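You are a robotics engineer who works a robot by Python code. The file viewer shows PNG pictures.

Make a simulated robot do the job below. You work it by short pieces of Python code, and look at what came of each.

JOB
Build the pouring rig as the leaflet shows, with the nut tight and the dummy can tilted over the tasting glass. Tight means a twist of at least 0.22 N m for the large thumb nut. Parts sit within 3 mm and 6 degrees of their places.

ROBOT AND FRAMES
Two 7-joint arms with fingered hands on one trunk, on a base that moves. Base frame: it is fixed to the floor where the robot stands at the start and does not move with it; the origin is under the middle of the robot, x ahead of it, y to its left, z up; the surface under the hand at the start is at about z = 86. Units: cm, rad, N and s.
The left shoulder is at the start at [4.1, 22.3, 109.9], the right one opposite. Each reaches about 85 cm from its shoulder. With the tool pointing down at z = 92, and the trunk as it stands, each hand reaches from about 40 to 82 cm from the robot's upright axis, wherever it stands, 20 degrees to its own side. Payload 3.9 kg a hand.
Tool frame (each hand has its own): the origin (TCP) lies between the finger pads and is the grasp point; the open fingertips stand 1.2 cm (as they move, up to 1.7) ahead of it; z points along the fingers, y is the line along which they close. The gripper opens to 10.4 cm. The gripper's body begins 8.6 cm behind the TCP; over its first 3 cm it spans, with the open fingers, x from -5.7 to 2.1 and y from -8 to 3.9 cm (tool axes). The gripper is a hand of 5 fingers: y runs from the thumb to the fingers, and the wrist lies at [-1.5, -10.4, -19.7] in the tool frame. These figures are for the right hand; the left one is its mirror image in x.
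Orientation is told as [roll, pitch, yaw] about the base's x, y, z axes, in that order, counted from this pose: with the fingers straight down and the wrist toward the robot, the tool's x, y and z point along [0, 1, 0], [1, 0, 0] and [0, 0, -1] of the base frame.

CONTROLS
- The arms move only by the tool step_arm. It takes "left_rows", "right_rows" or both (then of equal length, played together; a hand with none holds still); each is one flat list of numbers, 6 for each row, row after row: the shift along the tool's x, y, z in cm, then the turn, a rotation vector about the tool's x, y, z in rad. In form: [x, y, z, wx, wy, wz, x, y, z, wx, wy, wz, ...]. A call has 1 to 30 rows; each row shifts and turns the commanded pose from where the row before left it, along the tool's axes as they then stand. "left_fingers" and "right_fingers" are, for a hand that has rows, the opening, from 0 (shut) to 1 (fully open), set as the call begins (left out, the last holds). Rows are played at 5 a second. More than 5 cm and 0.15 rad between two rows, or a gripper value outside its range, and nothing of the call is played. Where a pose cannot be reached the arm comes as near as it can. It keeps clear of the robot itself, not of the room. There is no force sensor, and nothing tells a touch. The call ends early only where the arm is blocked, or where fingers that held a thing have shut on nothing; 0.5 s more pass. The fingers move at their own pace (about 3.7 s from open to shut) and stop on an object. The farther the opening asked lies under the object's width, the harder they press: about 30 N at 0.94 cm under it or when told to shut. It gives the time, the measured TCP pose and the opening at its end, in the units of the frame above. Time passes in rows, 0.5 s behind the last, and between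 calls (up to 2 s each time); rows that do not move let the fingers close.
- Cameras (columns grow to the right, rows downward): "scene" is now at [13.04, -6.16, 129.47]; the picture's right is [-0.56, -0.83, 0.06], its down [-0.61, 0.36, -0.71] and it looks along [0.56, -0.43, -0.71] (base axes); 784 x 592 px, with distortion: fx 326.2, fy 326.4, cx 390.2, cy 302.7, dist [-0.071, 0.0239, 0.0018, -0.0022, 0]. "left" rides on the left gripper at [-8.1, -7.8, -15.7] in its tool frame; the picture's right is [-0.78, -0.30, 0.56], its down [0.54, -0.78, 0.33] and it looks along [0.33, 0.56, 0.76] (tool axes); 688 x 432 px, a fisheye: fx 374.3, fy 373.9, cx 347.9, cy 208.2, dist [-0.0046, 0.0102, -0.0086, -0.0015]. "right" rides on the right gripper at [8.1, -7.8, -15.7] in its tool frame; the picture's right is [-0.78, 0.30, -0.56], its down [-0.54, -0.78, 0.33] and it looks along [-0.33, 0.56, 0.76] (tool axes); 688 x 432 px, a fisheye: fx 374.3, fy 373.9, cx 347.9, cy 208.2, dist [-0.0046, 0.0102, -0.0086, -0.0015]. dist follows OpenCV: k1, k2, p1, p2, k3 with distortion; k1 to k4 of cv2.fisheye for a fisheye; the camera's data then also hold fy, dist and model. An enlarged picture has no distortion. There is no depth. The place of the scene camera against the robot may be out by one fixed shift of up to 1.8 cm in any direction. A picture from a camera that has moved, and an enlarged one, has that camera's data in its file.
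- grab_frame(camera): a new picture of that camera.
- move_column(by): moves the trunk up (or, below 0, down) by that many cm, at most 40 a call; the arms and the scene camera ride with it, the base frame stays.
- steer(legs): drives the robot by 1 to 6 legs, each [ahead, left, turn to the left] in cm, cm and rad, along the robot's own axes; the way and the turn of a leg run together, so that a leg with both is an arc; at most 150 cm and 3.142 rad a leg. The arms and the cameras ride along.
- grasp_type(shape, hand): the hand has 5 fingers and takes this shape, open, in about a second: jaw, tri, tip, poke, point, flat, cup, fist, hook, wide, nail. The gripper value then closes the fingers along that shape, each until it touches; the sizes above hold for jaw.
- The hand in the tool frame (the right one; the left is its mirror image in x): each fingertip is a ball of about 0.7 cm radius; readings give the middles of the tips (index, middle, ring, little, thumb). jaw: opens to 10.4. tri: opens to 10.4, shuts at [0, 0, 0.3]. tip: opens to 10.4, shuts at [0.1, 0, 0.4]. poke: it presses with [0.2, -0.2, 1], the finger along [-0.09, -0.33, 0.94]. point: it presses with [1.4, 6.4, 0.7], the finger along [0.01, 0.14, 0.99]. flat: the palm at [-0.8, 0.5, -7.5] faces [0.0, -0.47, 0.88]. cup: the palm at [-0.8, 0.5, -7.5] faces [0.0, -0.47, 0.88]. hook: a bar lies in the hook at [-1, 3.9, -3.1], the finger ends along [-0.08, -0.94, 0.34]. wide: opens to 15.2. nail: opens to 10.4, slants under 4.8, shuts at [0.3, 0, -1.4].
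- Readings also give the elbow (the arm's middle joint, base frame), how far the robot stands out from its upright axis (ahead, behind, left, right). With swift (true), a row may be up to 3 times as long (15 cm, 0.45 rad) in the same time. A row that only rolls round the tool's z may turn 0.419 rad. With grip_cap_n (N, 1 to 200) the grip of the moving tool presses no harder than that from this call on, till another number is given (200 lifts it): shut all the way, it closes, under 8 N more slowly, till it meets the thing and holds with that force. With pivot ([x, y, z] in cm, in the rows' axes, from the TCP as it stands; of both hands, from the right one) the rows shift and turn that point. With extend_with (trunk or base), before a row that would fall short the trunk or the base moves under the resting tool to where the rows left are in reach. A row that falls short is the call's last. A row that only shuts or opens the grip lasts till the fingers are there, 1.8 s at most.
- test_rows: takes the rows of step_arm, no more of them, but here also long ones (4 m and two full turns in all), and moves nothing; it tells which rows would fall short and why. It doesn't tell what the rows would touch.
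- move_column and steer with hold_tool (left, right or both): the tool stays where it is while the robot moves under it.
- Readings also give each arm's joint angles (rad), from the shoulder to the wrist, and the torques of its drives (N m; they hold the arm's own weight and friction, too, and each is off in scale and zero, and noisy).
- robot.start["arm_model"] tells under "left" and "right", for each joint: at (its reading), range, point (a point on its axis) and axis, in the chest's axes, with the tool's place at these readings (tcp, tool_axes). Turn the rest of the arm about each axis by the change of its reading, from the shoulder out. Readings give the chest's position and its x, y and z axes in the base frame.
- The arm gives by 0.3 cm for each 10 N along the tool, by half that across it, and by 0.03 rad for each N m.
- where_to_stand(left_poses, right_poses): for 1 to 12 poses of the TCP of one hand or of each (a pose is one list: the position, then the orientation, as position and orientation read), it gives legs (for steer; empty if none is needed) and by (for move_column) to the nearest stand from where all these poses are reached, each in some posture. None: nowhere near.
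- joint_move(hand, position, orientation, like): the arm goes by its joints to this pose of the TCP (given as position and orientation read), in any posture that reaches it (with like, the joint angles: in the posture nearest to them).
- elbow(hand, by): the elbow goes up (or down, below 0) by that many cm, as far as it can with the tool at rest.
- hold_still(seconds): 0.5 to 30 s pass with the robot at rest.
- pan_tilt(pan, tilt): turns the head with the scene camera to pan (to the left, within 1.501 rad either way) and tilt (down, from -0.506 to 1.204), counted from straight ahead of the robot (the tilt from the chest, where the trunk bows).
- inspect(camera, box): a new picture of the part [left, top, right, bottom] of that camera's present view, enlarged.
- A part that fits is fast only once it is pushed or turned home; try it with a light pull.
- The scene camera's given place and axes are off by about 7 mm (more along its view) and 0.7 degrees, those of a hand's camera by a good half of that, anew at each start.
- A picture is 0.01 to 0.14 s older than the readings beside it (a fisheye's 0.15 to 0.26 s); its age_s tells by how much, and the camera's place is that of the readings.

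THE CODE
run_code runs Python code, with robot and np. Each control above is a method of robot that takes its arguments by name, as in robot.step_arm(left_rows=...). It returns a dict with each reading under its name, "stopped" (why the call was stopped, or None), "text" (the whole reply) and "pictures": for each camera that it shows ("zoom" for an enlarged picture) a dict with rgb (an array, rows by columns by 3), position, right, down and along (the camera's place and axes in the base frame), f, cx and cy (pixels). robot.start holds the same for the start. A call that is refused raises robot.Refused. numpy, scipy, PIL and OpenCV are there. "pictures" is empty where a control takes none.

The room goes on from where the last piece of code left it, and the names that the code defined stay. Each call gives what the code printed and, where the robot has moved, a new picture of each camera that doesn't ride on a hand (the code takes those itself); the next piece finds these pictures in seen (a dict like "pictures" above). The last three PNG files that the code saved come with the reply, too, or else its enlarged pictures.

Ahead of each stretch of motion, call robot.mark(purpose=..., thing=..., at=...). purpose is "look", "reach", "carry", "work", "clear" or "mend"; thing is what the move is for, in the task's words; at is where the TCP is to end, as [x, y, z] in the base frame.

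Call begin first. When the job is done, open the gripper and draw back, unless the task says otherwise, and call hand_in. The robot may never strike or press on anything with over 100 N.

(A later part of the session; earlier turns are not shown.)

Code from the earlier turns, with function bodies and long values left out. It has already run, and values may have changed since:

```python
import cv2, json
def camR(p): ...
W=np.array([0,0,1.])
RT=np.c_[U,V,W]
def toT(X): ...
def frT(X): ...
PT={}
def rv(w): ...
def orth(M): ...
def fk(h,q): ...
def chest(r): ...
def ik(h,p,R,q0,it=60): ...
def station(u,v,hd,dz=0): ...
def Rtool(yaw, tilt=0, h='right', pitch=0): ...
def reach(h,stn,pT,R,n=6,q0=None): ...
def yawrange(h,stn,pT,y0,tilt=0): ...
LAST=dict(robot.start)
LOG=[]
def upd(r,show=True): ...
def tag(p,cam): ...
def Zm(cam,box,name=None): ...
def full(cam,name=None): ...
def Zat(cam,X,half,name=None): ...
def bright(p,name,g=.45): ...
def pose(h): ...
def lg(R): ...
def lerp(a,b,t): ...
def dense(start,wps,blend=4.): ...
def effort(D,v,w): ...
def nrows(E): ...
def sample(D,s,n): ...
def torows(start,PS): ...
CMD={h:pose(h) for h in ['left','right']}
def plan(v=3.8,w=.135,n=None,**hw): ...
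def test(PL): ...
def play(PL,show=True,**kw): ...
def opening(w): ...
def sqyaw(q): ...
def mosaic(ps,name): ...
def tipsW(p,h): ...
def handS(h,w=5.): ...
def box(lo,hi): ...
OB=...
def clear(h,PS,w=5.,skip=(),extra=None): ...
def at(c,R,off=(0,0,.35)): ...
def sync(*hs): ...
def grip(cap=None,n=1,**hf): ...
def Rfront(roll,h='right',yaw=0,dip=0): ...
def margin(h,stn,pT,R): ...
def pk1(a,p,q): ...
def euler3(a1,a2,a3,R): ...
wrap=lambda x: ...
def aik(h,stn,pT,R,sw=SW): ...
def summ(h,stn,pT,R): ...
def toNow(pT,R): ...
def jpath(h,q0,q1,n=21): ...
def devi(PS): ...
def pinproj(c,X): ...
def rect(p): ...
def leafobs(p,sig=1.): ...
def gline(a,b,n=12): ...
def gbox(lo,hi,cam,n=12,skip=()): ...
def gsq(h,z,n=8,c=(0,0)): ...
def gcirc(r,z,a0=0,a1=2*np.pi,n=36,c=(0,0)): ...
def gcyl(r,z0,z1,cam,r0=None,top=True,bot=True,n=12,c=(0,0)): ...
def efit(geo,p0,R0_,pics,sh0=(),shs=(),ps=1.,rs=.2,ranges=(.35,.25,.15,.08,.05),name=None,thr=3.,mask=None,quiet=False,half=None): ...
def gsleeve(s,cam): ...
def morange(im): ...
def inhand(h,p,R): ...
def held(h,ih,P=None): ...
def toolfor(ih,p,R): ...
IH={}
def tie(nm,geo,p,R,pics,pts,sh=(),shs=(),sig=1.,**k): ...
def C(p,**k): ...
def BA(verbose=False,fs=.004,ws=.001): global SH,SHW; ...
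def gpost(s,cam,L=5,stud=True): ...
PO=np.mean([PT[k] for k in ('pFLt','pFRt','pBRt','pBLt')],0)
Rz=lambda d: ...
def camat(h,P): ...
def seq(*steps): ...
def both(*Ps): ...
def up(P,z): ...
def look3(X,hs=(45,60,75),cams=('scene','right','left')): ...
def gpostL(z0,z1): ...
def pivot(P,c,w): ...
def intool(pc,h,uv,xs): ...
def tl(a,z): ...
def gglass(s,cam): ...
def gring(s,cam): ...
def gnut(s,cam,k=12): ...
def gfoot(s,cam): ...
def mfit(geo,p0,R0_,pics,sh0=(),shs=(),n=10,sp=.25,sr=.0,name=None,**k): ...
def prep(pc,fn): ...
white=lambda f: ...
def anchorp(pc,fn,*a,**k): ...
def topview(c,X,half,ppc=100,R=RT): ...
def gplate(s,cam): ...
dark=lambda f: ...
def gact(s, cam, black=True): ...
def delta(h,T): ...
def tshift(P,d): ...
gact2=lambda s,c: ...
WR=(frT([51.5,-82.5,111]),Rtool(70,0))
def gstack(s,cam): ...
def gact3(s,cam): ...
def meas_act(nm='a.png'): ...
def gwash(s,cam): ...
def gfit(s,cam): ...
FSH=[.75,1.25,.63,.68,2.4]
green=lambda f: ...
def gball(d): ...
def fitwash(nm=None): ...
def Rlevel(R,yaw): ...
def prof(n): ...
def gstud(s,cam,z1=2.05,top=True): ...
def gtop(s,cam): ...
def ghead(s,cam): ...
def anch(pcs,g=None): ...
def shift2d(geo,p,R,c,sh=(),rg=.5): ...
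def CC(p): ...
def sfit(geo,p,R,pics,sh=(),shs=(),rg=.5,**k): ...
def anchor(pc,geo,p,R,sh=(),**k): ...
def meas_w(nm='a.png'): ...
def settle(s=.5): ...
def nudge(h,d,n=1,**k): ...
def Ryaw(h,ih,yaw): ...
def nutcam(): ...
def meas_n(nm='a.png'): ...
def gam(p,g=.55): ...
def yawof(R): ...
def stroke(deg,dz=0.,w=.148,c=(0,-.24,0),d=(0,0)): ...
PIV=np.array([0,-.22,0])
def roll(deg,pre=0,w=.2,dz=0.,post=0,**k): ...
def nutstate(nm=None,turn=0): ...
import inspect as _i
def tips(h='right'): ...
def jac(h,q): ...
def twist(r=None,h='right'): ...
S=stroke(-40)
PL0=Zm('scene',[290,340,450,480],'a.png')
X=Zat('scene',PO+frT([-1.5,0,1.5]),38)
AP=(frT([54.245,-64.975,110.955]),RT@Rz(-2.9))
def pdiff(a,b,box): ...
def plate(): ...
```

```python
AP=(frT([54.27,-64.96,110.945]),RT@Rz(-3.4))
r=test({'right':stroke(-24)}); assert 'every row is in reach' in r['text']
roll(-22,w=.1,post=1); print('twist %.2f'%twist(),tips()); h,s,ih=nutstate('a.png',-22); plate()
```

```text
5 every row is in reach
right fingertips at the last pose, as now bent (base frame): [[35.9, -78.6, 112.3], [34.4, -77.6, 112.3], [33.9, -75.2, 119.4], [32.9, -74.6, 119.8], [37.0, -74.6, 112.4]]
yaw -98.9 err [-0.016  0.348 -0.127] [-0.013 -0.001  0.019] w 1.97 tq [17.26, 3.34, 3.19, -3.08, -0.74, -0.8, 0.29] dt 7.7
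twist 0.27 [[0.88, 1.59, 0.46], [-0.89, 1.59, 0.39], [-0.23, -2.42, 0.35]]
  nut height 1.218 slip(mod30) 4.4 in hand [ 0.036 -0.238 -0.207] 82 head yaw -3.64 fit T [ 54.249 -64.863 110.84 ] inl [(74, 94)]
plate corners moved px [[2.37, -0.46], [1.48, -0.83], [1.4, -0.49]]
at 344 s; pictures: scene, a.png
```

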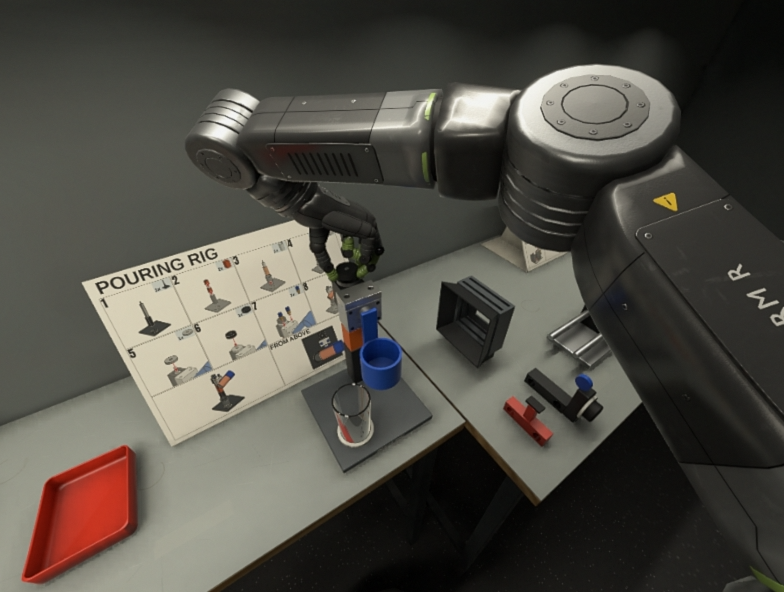

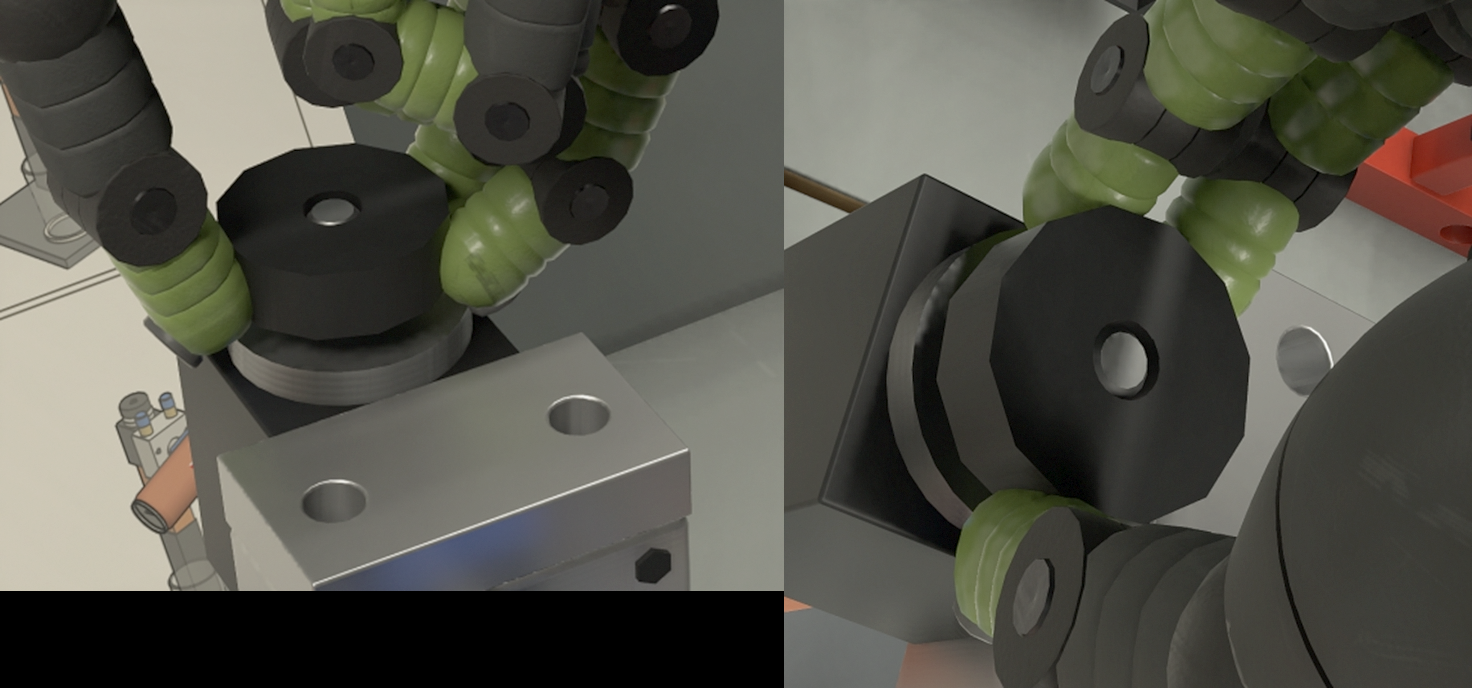

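```python
AP=(frT([54.275,-64.985,110.93]),RT@Rz(-3.65))
r=test({'right':stroke(-22)}); assert 'every row is in reach' in r['text']; clear('right',stroke(-22),3)
roll(-20,pre=2,w=.1,right_fingers=0,grip_cap_n=30,post=1); print('twist %.2f'%twist(),tips()); h,s,ih=nutstate('a.png',-20); plate()
print(LAST["right joints allow a turn about the tool's z of"],LAST['right_joint angles'])
```

```text
5 every row is in reach
right fingertips at the last pose, as now bent (base frame): [[35.2, -78.3, 112.3], [34.0, -76.9, 112.4], [34.4, -74.5, 119.4], [33.7, -73.6, 119.8], [37.6, -75.0, 112.4]]
right clear {'post': (1.11, 4, [0.0, -2.2, 0.2]), 'stud': (0.46, 4, [0.0, -2.2, 0.2]), 'head': (0.84, 0, [0.9, 2.2, 0.4])}
yaw -118.9 err [-0.237  0.494 -0.138] [-0.009  0.003  0.018] w 1.28 tq [19.98, 3.88, 2.41, -5.73, -1.84, 0.36, 0.45] dt 7.8
twist 0.14 [[1.63, 1.19, 0.44], [-0.42, 1.49, 0.45], [-0.28, -2.24, 0.28]]
  nut height 1.214 slip(mod30) 9.0 in hand [ 0.277 -0.206 -0.121] 78 head yaw -3.38 fit T [ 54.27  -64.897 110.814] inl [(67, 98)]
plate corners moved px [[1.64, -0.08], [1.14, -1.48], [0.33, -0.75]]
[0.175, -4.189] [2.03, -0.197, -2.07, 0.855, 1.901, -2.007, 2.47]
at 352 s; pictures: scene, a.png
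```

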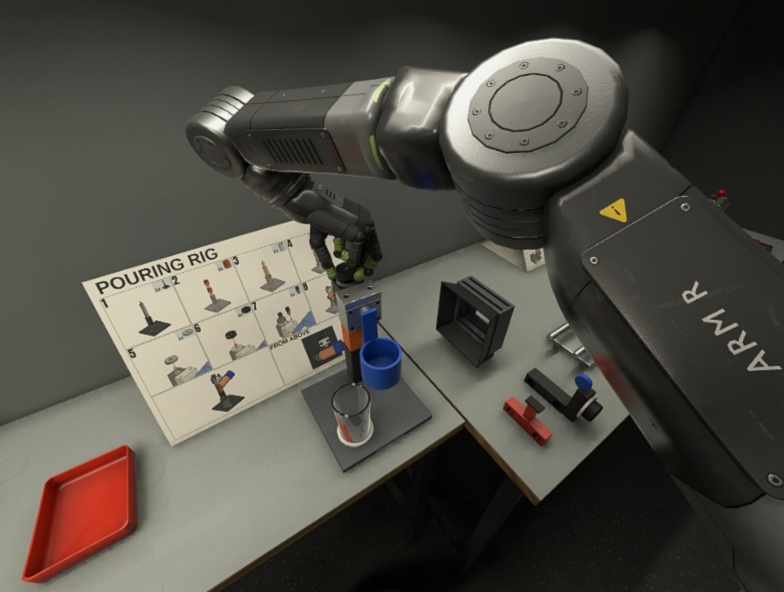

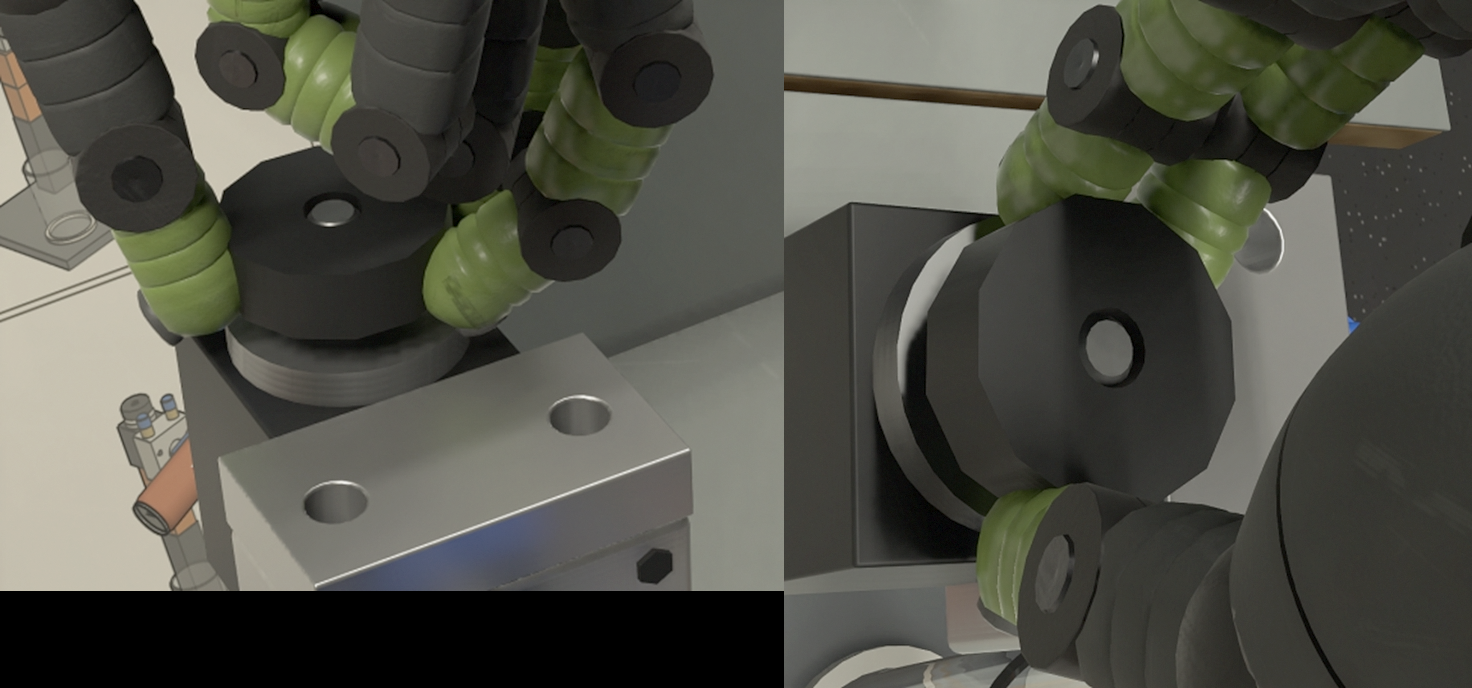

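```python
r=test({'right':stroke(200,w=.2)}); assert 'every row is in reach' in r['text']
roll(200,pre=5,w=.26,right_fingers=opening(4.9),post=1); print('twist %.2f'%twist(),tips()); h,s,ih=nutstate('b.png'); print(LAST['right_joint angles'])
```

```text
19 every row is in reach
right fingertips at the last pose, as now bent (base frame): [[35.8, -74.5, 112.3], [37.5, -75.3, 112.3], [38.2, -77.6, 119.3], [39.2, -78.1, 119.8], [35.2, -78.4, 112.4]]
yaw 80.9 err [-0.13   0.494 -0.096] [-0.001  0.003  0.016] w 4.94 tq [19.32, -0.21, 5.93, 0.21, 0.64, 0.36, 0.03] dt 11.1
twist -0.03 [[0.94, 3.21, 0.34], [-0.8, 3.22, 0.41], [0.0, -3.34, 0.26]]
  nut height 1.212 slip(mod30) -6.1 in hand [-0.19  -0.219 -0.158] 90 head yaw -3.42 fit T [ 54.263 -64.887 110.823] inl [(87, 98)]
[1.689, 0.298, -1.368, 1.059, 2.108, -1.506, -1.021]
at 361 s; pictures: scene, b.png
```

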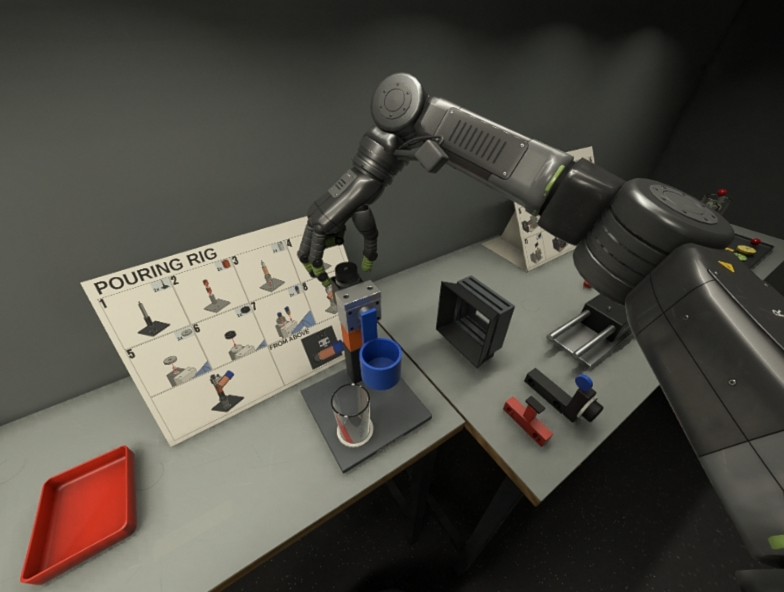

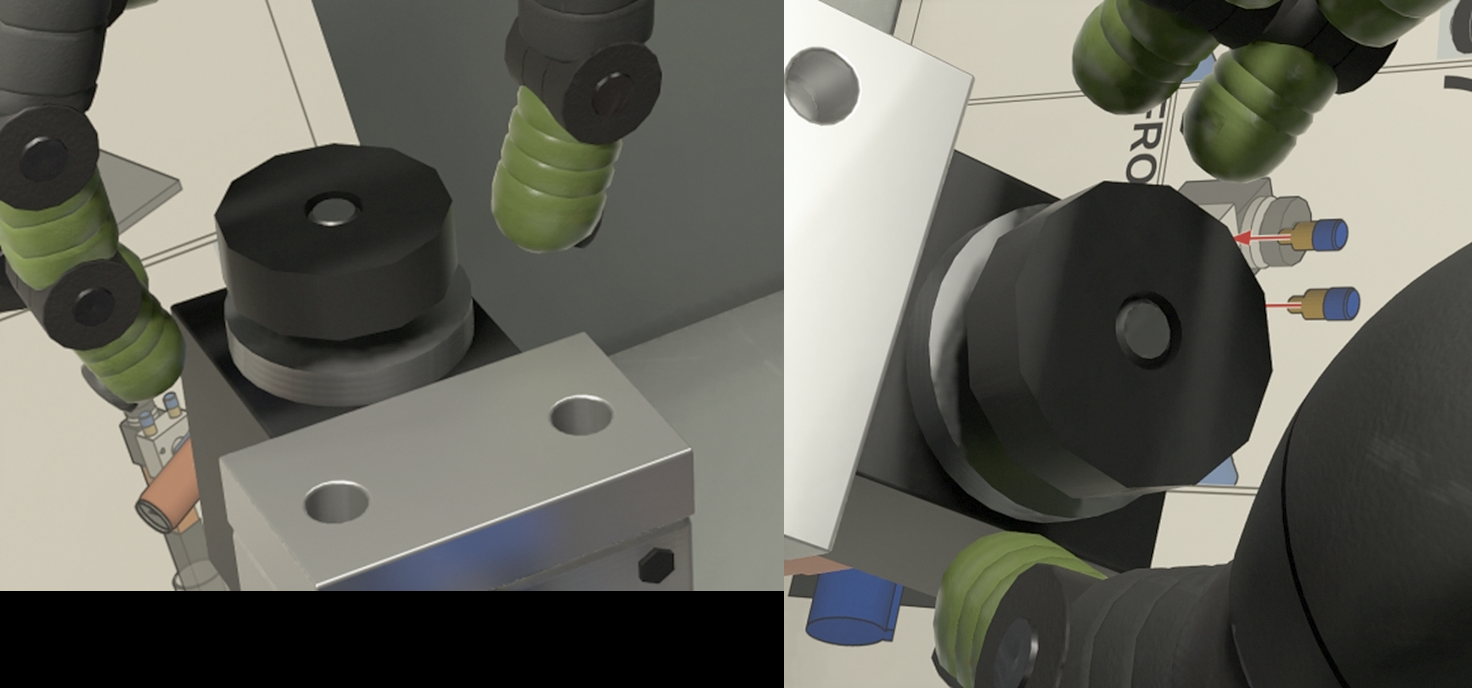

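```python
print(PIV); PIV0=PIV.copy()
P=CMD['right']; P1=(P[0]+P[1]@np.array([-.22,0,0]),P[1]); PIV=np.array([.03,-.22,0]); cc=P1[0]+P1[1]@PIV
n=6; s_=np.cumsum(prof(n)); s_/=s_[-1]
PS=[lerp(P,P1,min(1,(i+1)/2)) for i in range(7)]+[pivot(P1,cc,W*np.radians(-30)*t) for t in s_]; PS.append(PS[-1])
play({'right':PS},right_fingers=0,grip_cap_n=22); print('twist %.2f'%twist(),tips(),LAST['right_joint torques']); h,s,ih=nutstate('a.png',-30); plate()
```

```text
[ 0.   -0.22  0.  ]
right T [ 54.481 -64.813 112.63 ] err [ 0.054  0.352 -0.194] [ 0.001 -0.     0.023] w 1.74 q [1.747, 0.447, -1.473, 1.36, 1.948, -1.176, -0.426] chest z 121.48
twist 0.28 [[1.16, 1.5, 0.4], [-0.92, 1.49, 0.36], [-0.47, -2.19, 0.32]] [19.07, -0.51, 7.38, -1.15, 0.28, 0.89, 0.28]
  nut height 1.208 slip(mod30) 13.5 in hand [ 0.247 -0.255 -0.304] 77 head yaw -3.45 fit T [ 54.325 -64.912 110.786] inl [(83, 98)]
plate corners moved px [[-0.54, 1.25], [-1.43, 2.56], [-0.87, 1.79]]
at 370 s; pictures: scene, a.png
```

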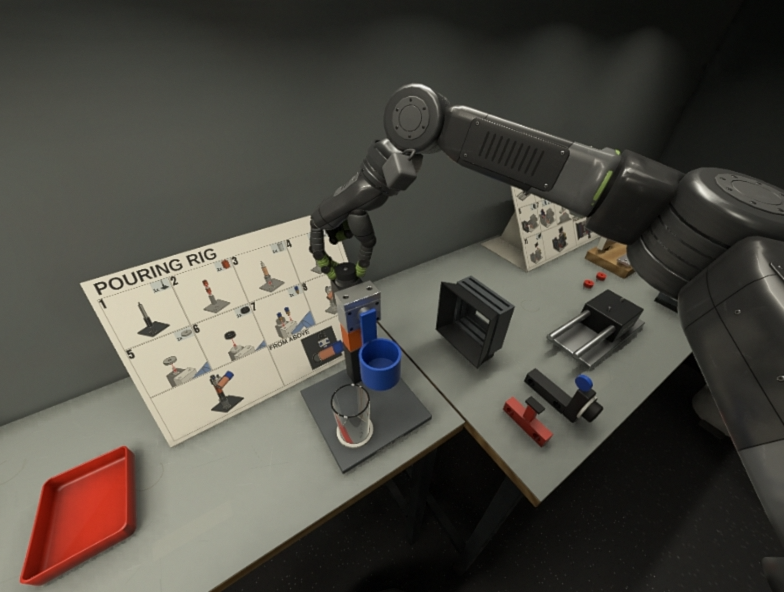

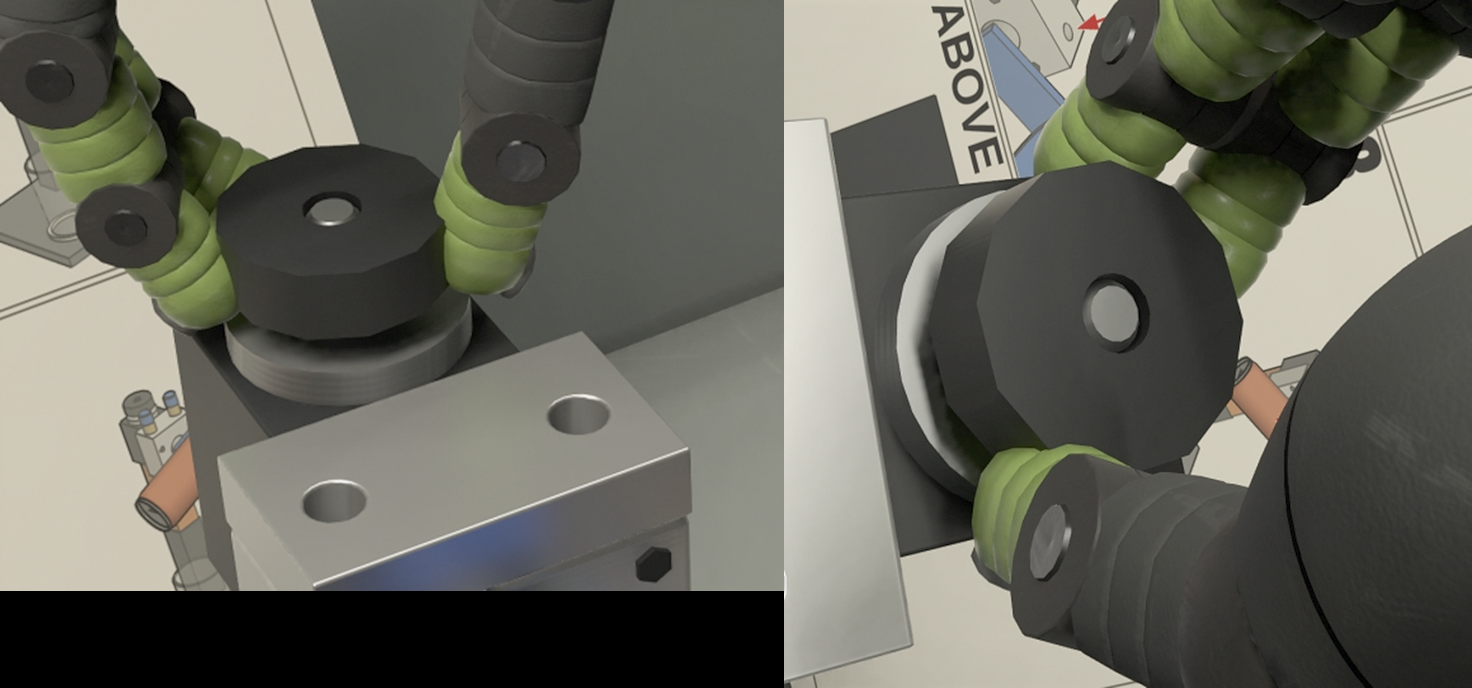

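```python
def twistn(n=6):
    v=[]
    for i in range(n):
        r=robot.grab_frame(camera='right')
        if 'right_joint torques' in r: v.append(twist(r))
    return np.round(v,2)
print(twistn())
X=Zat('scene',PO+frT([0,0,1.3]),26); mosaic([gam(X,.6)],'a.png')
```

```text
[]
at 374 s; pictures: a.png
```

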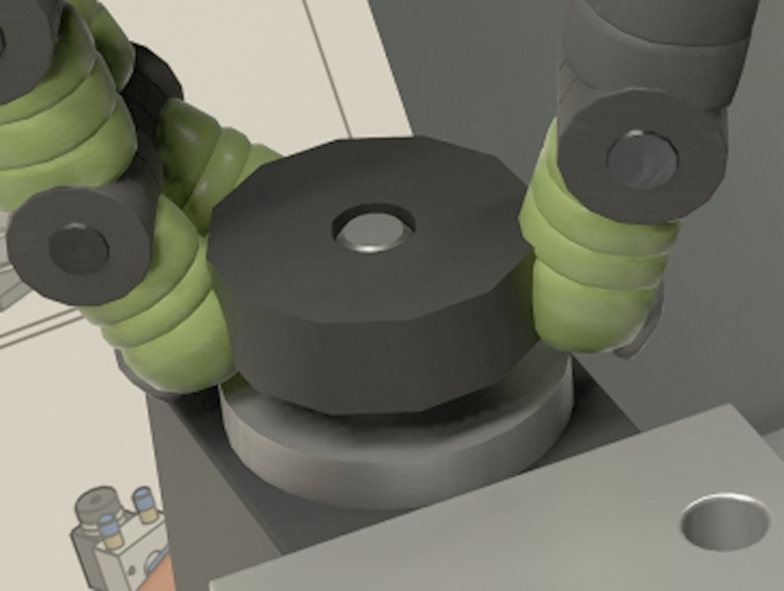

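```python
roll(-25,w=.1,right_fingers=0,grip_cap_n=25,post=1); print('twist %.2f'%twist(),tips()); h,s,ih=nutstate('a.png',-25); plate()
```

```text
yaw 26.4 err [ 0.166  0.26  -0.202] [-0.005 -0.007  0.025] w 1.73 tq [18.06, -1.32, 7.81, -1.3, 0.3, 1.06, 0.49] dt 10.9
twist 0.42 [[0.85, 1.56, 0.46], [-0.9, 1.42, 0.37], [-0.54, -2.13, 0.21]]
  nut height 1.204 slip(mod30) 13.9 in hand [ 0.273 -0.225 -0.393] 83 head yaw -3.68 fit T [ 54.284 -64.879 110.823] inl [(72, 98)]
plate corners moved px [[-4.26, 3.03], [-5.72, 5.04], [-3.81, 2.86]]
at 381 s; pictures: scene, a.png
```

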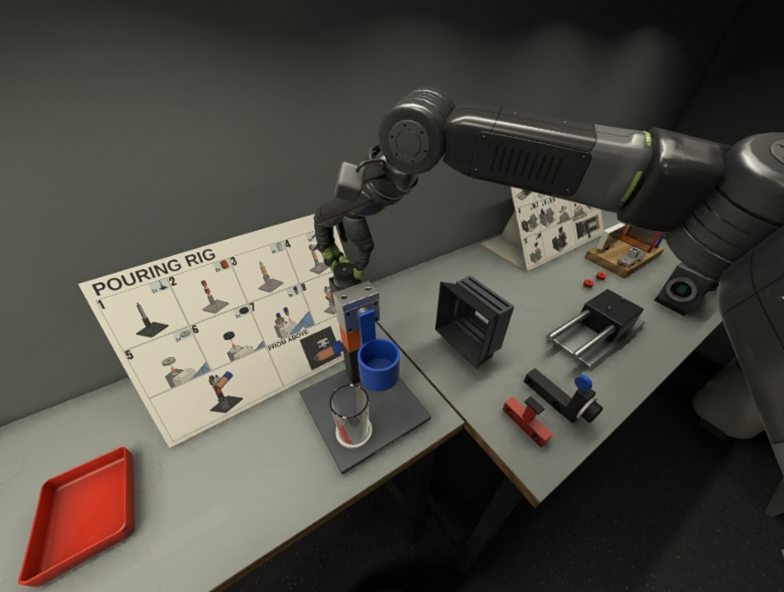

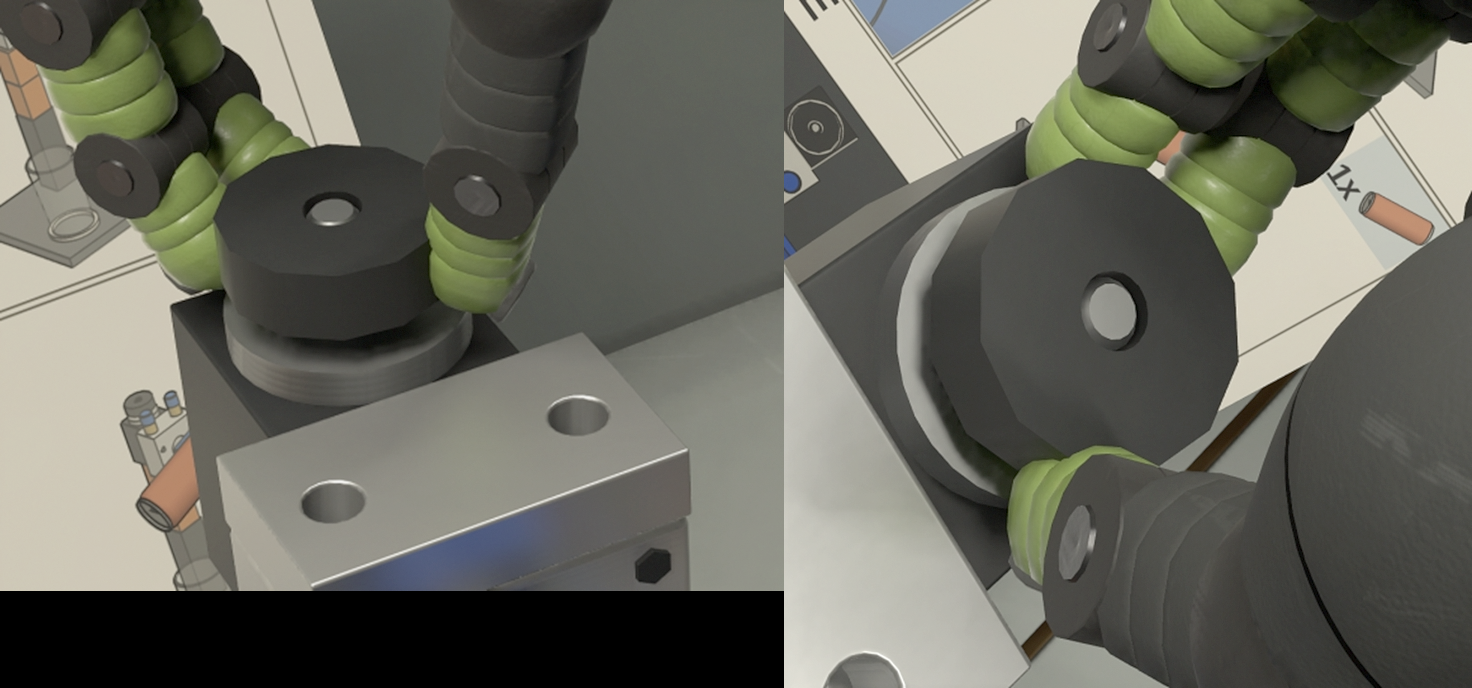

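```python
print(OB.keys())
P=CMD['right']
PL=plan(v=2.5,w=.12,right=[(P[0]+frT([0,0,3.2]),P[1],1.5),(frT([53,-72,116]),Rtool(45),2.),WR])
PL['right']=[P]*5+PL['right']
clear('right',PL['right'],4.9); r=test(PL); assert 'every row is in reach' in r['text']
robot.mark(purpose='clear',thing='thumb nut',at=WR[0].tolist())
play(PL,right_fingers=opening(4.9))
X=look3(PO+frT([-1.5,0,1.5]),(38,70)); mosaic([gam(x,.7) for x in X],'a.png')
```

```text
dict_keys(['leaflet', 'table', 'tray', 'grey', 'grey2', 'wall', 'post', 'stud', 'foot', 'plate', 'glass', 'act', 'can', 'matte', 'board', 'head', 'cup', 'f1', 'f2'])
right clear {'post': (1.74, 4, [0.0, -3.2, 0.2]), 'stud': (1.82, 4, [0.0, -3.2, 0.2]), 'head': (0.9, 4, [0.0, -3.2, 0.2])}
16 every row is in reach
right fingertips at the last pose, as now bent (base frame): [[29.7, -90.7, 110.5], [30.7, -92.3, 110.8], [31.2, -94.2, 117.6], [32.1, -95.0, 118.0], [28.2, -94.2, 110.8]]
right T [ 51.83  -81.998 110.97 ] err [ 0.33   0.502 -0.03 ] [-0.    -0.006  0.011] w 4.98 q [1.658, 0.532, -1.363, 0.902, 2.087, -1.593, -1.225] chest z 121.56
at 389 s; pictures: scene, a.png
```

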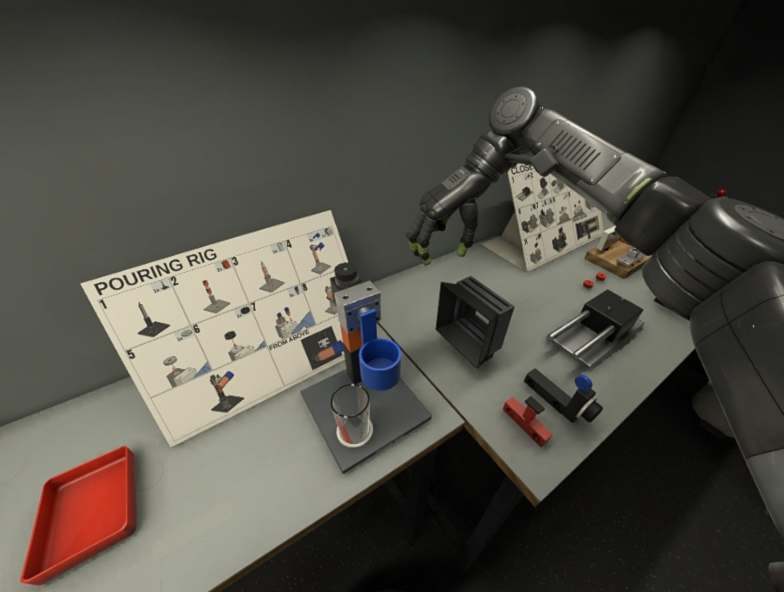

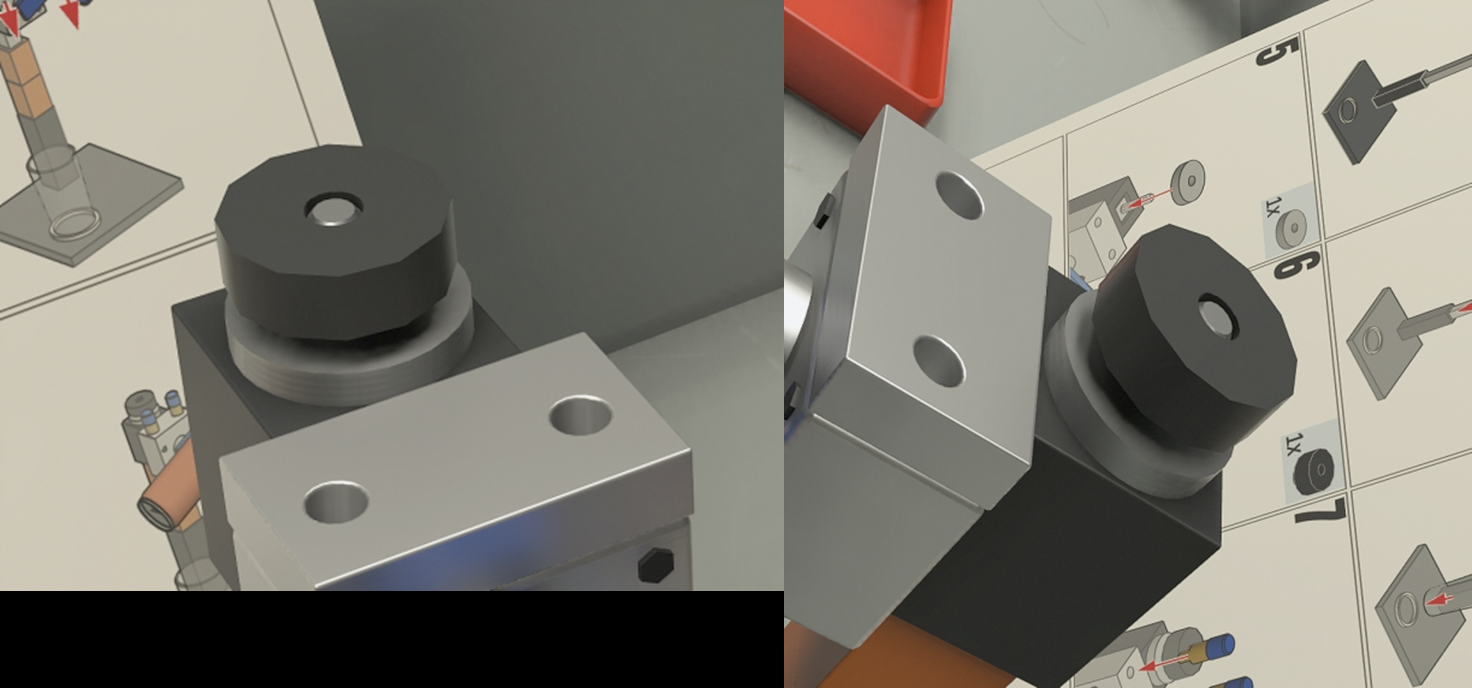

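```python
a,A,_=sfit(gtop,*AP,X,(),[],ps=.3,rs=.03)
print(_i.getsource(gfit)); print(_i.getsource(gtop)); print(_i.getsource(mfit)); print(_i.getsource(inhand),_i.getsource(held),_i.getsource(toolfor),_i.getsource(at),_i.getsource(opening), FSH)
def cyl_d(Xs,r,c,rad,z0,z1):
    d=np.linalg.norm(Xs[:,:2]-c,axis=1)-rad; e=np.maximum(Xs[:,2]-z1,z0-Xs[:,2]); return (np.hypot(np.maximum(d,0),np.maximum(e,0))+np.minimum(np.maximum(d,e),0)-r).min()
for side in (-1,1):
    for yaw in (-120,-105,-90,-75,-60,-45,-30,-15,0):
        o=[]
        for w in (1.1,1.9):
            S=handS('left',w); R=RT.T@Rtool(yaw); p=np.array([-3.743,1.91*side,2.4-.55+.38])-R@[0,-.15,0]; Xs=p+S[:,:3]@R.T
            o+=[cyl_d(Xs,S[:,3],[0,0],1.66,0,2.05),cyl_d(Xs,S[:,3],[-3.743,-1.91*side],.735,0,2.4)]
        print('side',side,'yaw',yaw,'nut/other shut, open',np.round(o,2),summ('left',chest(LAST),[50.5,-64.8+1.91*side,113.2],Rtool(yaw)))
pc=Zat('left',(PT['f1']+PT['f2'])/2-W*1,90,'b.png')
for k in ('f2','f1'): sfit(gfit,PT[k],RT,[pc],FSH,[.01]*5,ps=.3,rs=.01)
```

```text
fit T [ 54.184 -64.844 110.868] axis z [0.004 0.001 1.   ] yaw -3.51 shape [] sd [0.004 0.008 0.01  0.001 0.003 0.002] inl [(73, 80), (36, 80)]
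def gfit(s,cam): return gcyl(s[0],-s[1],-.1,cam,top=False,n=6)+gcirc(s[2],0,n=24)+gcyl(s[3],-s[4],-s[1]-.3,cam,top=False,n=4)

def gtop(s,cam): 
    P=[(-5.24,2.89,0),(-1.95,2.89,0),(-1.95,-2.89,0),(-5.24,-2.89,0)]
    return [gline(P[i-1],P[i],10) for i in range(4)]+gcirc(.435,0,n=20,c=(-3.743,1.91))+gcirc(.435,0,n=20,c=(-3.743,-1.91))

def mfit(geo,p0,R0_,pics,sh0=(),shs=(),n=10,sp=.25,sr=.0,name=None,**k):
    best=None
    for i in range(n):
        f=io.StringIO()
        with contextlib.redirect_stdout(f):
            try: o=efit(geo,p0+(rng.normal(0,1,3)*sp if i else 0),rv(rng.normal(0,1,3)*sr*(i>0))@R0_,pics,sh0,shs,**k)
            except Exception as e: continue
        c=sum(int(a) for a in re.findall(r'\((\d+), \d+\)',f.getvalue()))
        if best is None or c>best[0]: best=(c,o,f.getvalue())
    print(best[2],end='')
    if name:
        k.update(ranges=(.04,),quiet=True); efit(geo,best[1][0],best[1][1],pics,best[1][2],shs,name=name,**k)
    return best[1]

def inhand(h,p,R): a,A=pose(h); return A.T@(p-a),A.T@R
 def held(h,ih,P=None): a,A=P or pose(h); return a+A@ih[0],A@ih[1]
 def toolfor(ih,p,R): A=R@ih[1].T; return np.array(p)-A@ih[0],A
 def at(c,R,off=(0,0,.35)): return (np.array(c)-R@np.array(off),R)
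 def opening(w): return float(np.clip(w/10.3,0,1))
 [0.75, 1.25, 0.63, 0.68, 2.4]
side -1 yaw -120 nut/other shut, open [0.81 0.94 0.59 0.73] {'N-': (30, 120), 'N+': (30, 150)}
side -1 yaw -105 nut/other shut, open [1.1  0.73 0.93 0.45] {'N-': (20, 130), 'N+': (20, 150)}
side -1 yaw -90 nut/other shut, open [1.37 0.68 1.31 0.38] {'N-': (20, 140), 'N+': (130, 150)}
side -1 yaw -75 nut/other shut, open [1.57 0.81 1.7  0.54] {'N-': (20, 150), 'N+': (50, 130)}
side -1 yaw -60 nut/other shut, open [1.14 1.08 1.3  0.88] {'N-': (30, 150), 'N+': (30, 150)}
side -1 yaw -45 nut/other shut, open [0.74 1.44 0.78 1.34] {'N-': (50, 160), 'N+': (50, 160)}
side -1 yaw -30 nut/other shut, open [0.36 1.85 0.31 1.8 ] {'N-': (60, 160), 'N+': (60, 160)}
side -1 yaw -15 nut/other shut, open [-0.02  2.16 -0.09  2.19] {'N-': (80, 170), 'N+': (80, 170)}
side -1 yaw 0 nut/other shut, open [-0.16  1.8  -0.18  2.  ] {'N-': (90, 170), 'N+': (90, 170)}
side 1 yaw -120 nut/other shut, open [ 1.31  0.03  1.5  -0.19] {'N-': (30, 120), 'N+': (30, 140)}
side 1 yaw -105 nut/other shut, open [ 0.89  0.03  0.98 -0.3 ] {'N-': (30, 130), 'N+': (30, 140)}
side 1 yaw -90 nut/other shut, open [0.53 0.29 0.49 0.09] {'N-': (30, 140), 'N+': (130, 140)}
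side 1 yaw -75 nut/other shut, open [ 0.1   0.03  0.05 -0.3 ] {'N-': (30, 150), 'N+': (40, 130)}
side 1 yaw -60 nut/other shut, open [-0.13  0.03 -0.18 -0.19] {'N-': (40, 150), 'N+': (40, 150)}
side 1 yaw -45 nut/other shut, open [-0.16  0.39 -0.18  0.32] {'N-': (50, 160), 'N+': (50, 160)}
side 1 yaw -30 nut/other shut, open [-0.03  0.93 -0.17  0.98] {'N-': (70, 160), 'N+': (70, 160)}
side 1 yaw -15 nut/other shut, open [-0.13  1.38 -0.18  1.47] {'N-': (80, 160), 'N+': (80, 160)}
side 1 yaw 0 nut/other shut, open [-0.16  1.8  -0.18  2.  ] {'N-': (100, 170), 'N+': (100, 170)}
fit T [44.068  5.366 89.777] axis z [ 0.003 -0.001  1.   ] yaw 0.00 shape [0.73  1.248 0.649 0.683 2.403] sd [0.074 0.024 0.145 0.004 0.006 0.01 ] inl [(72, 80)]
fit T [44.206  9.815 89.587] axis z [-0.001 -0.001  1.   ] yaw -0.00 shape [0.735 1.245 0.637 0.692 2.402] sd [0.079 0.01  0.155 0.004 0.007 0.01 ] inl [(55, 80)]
at 391 s; pictures: b.png
```

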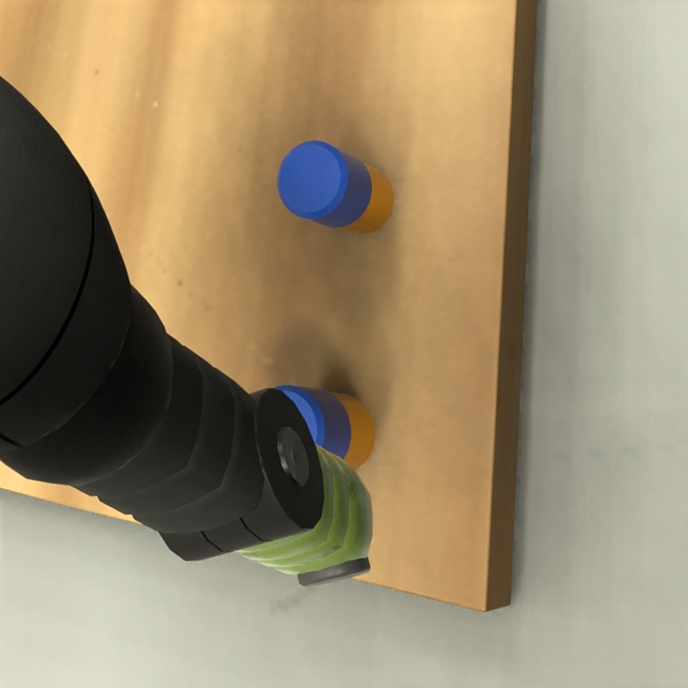

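```python
AP=(a,RT@Rz(-3.5)); FSH=[.735,1.25,.645,.685,2.4]
F2=frT([44.14,5.33,89.64]); Rf=Rtool(-70)
G=at(F2-W*.6,Rf,(0,-.12,.35))
robot.mark(purpose='reach',thing='first fitting',at=G[0].tolist())
upd(robot.pan_tilt(pan=.95,tilt=.85),False)
print(toT(pose('left')[0]-CMD['left'][0]),toT(lg(pose('left')[1]@CMD['left'][1].T)))
T1=delta('left',up(G,1.6))
PL=plan(n=12,left=[T1]); PL['left']+=[T1]; r=test(PL); assert 'every row is in reach' in r['text']
play(PL,left_fingers=opening(3.0))
X=look3(F2,(30,70),('scene','left'))
p,R,_=sfit(gfit,F2,RT,X,FSH,[.005]*5,ps=.3,rs=.01,name='a.png'); print(inhand('left',p,R)[0],tips('left'))
p1,R1,_=sfit(gfit,F2,RT,X[1:],FSH,[.005]*5,ps=.3,rs=.01); print(inhand('left',p1,R1)[0])
```

```text
[0.152 0.264 0.098] [-0.002  0.001 -0.001]
13 every row is in reach
left fingertips at the last pose, as now bent (base frame): [[43.4, -12.1, 90.5], [45.2, -12.0, 90.4], [46.2, -5.3, 96.3], [47.3, -5.1, 97.0], [43.2, -0.4, 90.6]]
left T [44.046  4.95  90.89 ] err [ 0.016 -0.003 -0.002] [-0.003 -0.    -0.002] w 2.99 q [1.932, 2.316, -1.946, 1.682, 1.972, -1.377, -1.457] chest z 121.56
fit T [44.168  5.462 89.471] axis z [0.005 0.006 1.   ] yaw -0.00 shape [0.734 1.245 0.646 0.69  2.403] sd [0.005 0.004 0.006 0.003 0.004 0.01 ] inl [(71, 80), (15, 80)]
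[ 0.288 -0.442  1.419] [[-0.71, 2.21, 0.38], [0.88, 2.19, 0.43], [-0.08, -2.37, 0.32]]
fit T [44.286  5.388 89.73 ] axis z [0.003 0.001 1.   ] yaw 0.00 shape [0.73  1.248 0.646 0.689 2.401] sd [0.046 0.021 0.078 0.003 0.005 0.01 ] inl [(63, 80)]
[ 0.374 -0.332  1.16 ]
at 397 s; pictures: scene, a.png
```

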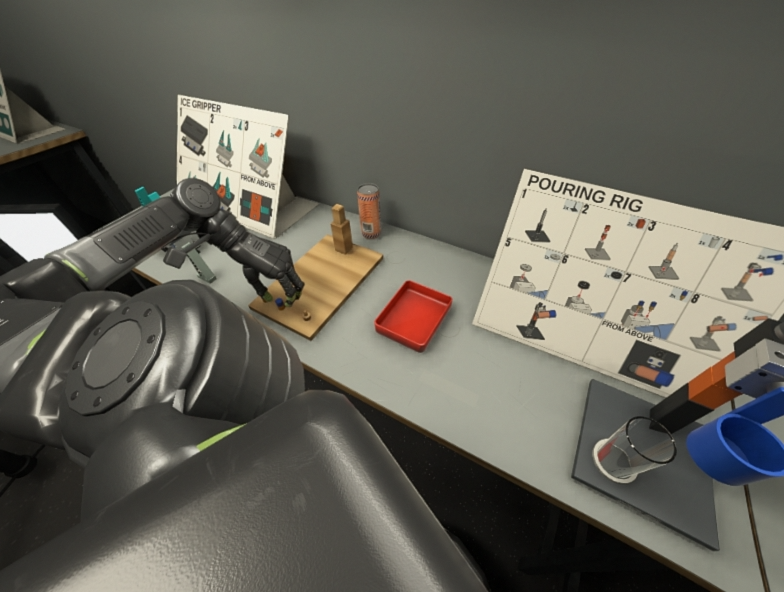

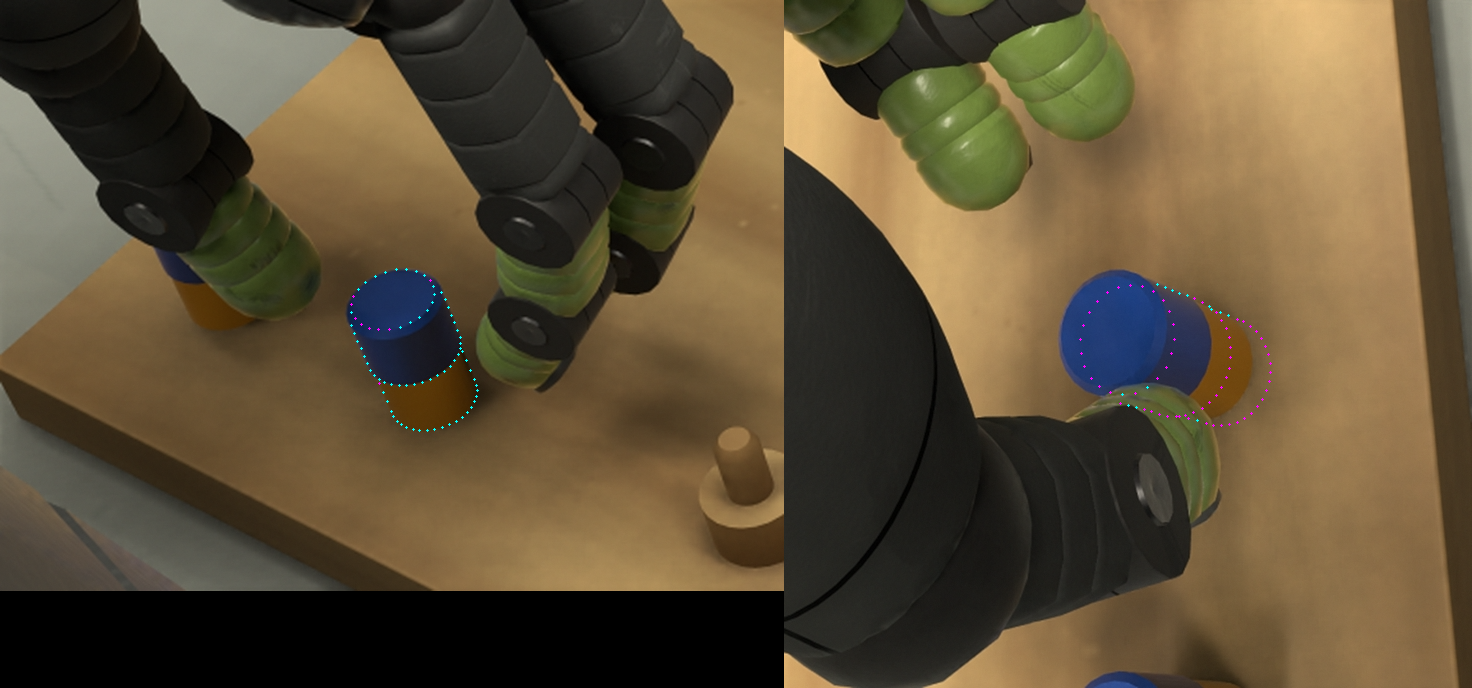

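```python
X=look3(F2,(30,70),('scene','left'))
def tipov(cams,h,P,name,extra=()):
    outs=[]
    for c in cams:
        im=gam(c,.7).copy() if not isinstance(gam(c,.7),dict) else gam(c,.7)['rgb'].copy(); Rc=camR(c)
        for t in np.array(LAST[h+'_fingertips'])[[0,1,4]]:
            Y=(P[0]+P[1]@t-c['position'])@Rc; u=Y[:2]/Y[2]*c['f']+[c['cx'],c['cy']]
            cv2.circle(im,(int(u[0]),int(u[1])),int(.7*c['f']/Y[2]),(255,0,0),1)
        outs.append(im)
    mosaic(outs,name)
ca=[anchor(pc,gfit,F2,RT,FSH) for pc in X]
Rl=pose('left')[1]; ihc=np.array([.25,-.44,.95])
tipov(ca,'left',(F2-Rl@ihc,Rl),'a.png')
```

```text
fit T [44.08   5.325 89.627] axis z [0.001 0.001 1.   ] yaw -0.00 shape [0.735 1.25  0.645 0.685 2.4  ] sd [0.019 0.029 0.034 0.002 0.002 0.002] inl [(70, 80)]
fit T [44.272  5.395 89.754] axis z [0.001 0.    1.   ] yaw -0.00 shape [0.735 1.25  0.645 0.685 2.4  ] sd [0.017 0.008 0.03  0.002 0.002 0.002] inl [(65, 80)]
at 397 s; pictures: a.png
```

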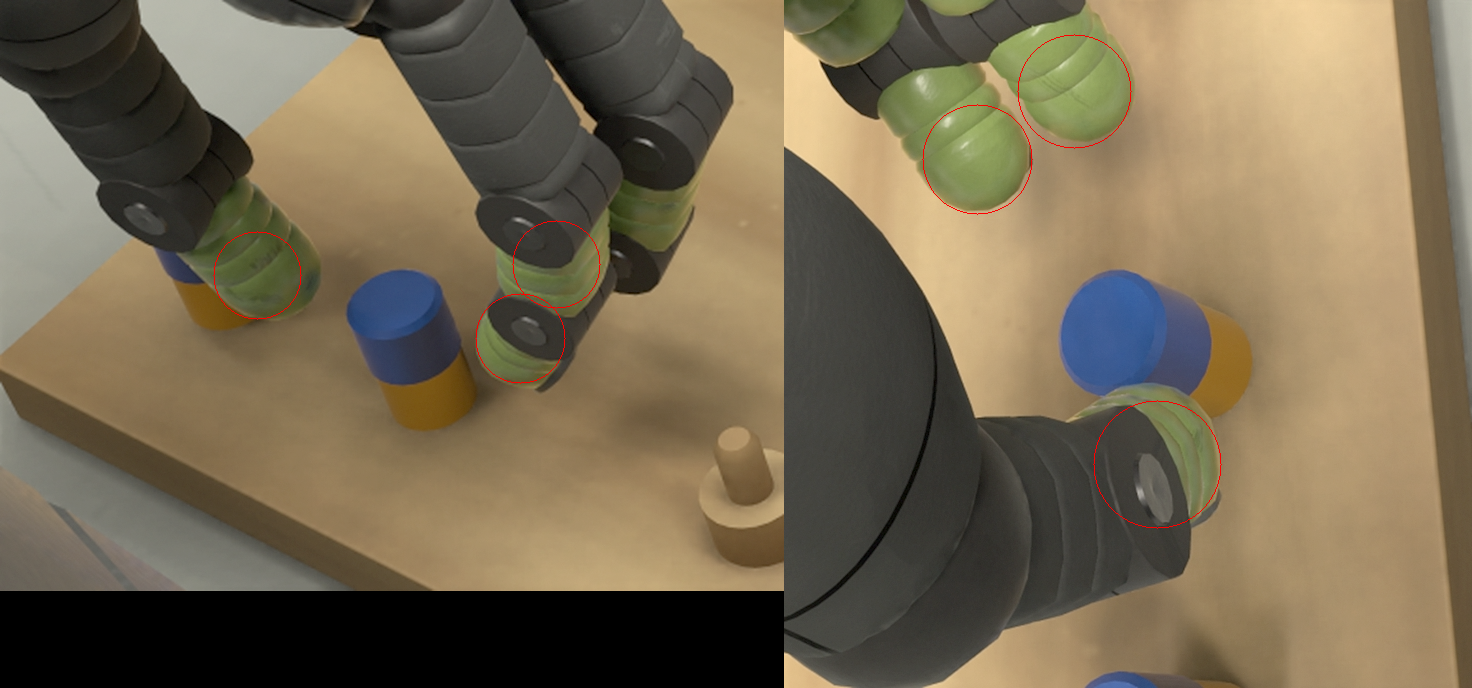

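```python
d=Rl@(ihc-np.array([.04,0,-.25]))
nudge('left',toT(d),2); grip(8,1,left=0); 
def meas_f(nm='a.png',cams=('scene','left'),hs=(30,70),ih=None):
    ih=ih or IH['left']; p0,R0=held('left',ih); X=look3(p0-W*1.2,hs,cams)
    p,R,_=sfit(gfit,p0,R0,X[-1:],FSH,[.005]*5,ps=.3,rs=.1); o=inhand('left',p,R); print('in hand',o[0],'axis',o[1][:,2],tips('left'),LAST['left_grip_width'])
    mosaic([gam(x,.8) for x in X],nm); return o,X
settle()
IH['left']=(np.array([.15,.1,0]),pose('left')[1].T@RT)
o,X=meas_f()
```

```text
left T [44.094  5.438 89.65 ] err [ 0.015  0.001 -0.042] [-0.003 -0.    -0.002] w 2.99 q [1.946, 2.309, -1.979, 1.644, 1.97, -1.368, -1.492] chest z 121.56
left w 0.71 T [44.075  5.433 89.66 ] tips [[-0.8, 1.14, 0.41], [0.75, 0.95, 0.44], [-0.1, -1.12, 0.28]] dt 2.0
t 400.2 [('left', array([44.072,  5.443, 89.66 ]), array([-0.006,  0.006, -0.032])), ('right', array([ 51.832, -81.966, 111.   ]), array([0.332, 0.534, 0.   ]))]
fit T [44.171  5.29  89.662] axis z [ 0.005 -0.011  1.   ] yaw 0.01 shape [0.73  1.247 0.647 0.688 2.402] sd [0.05  0.026 0.081 0.004 0.006 0.1  ] inl [(58, 80)]
in hand [ 0.041  0.178 -0.001] axis [ 0.002  0.014 -1.   ] [[-0.8, 1.14, 0.41], [0.75, 0.95, 0.44], [-0.1, -1.12, 0.28]] 0.75
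at 400 s; pictures: scene, a.png
```

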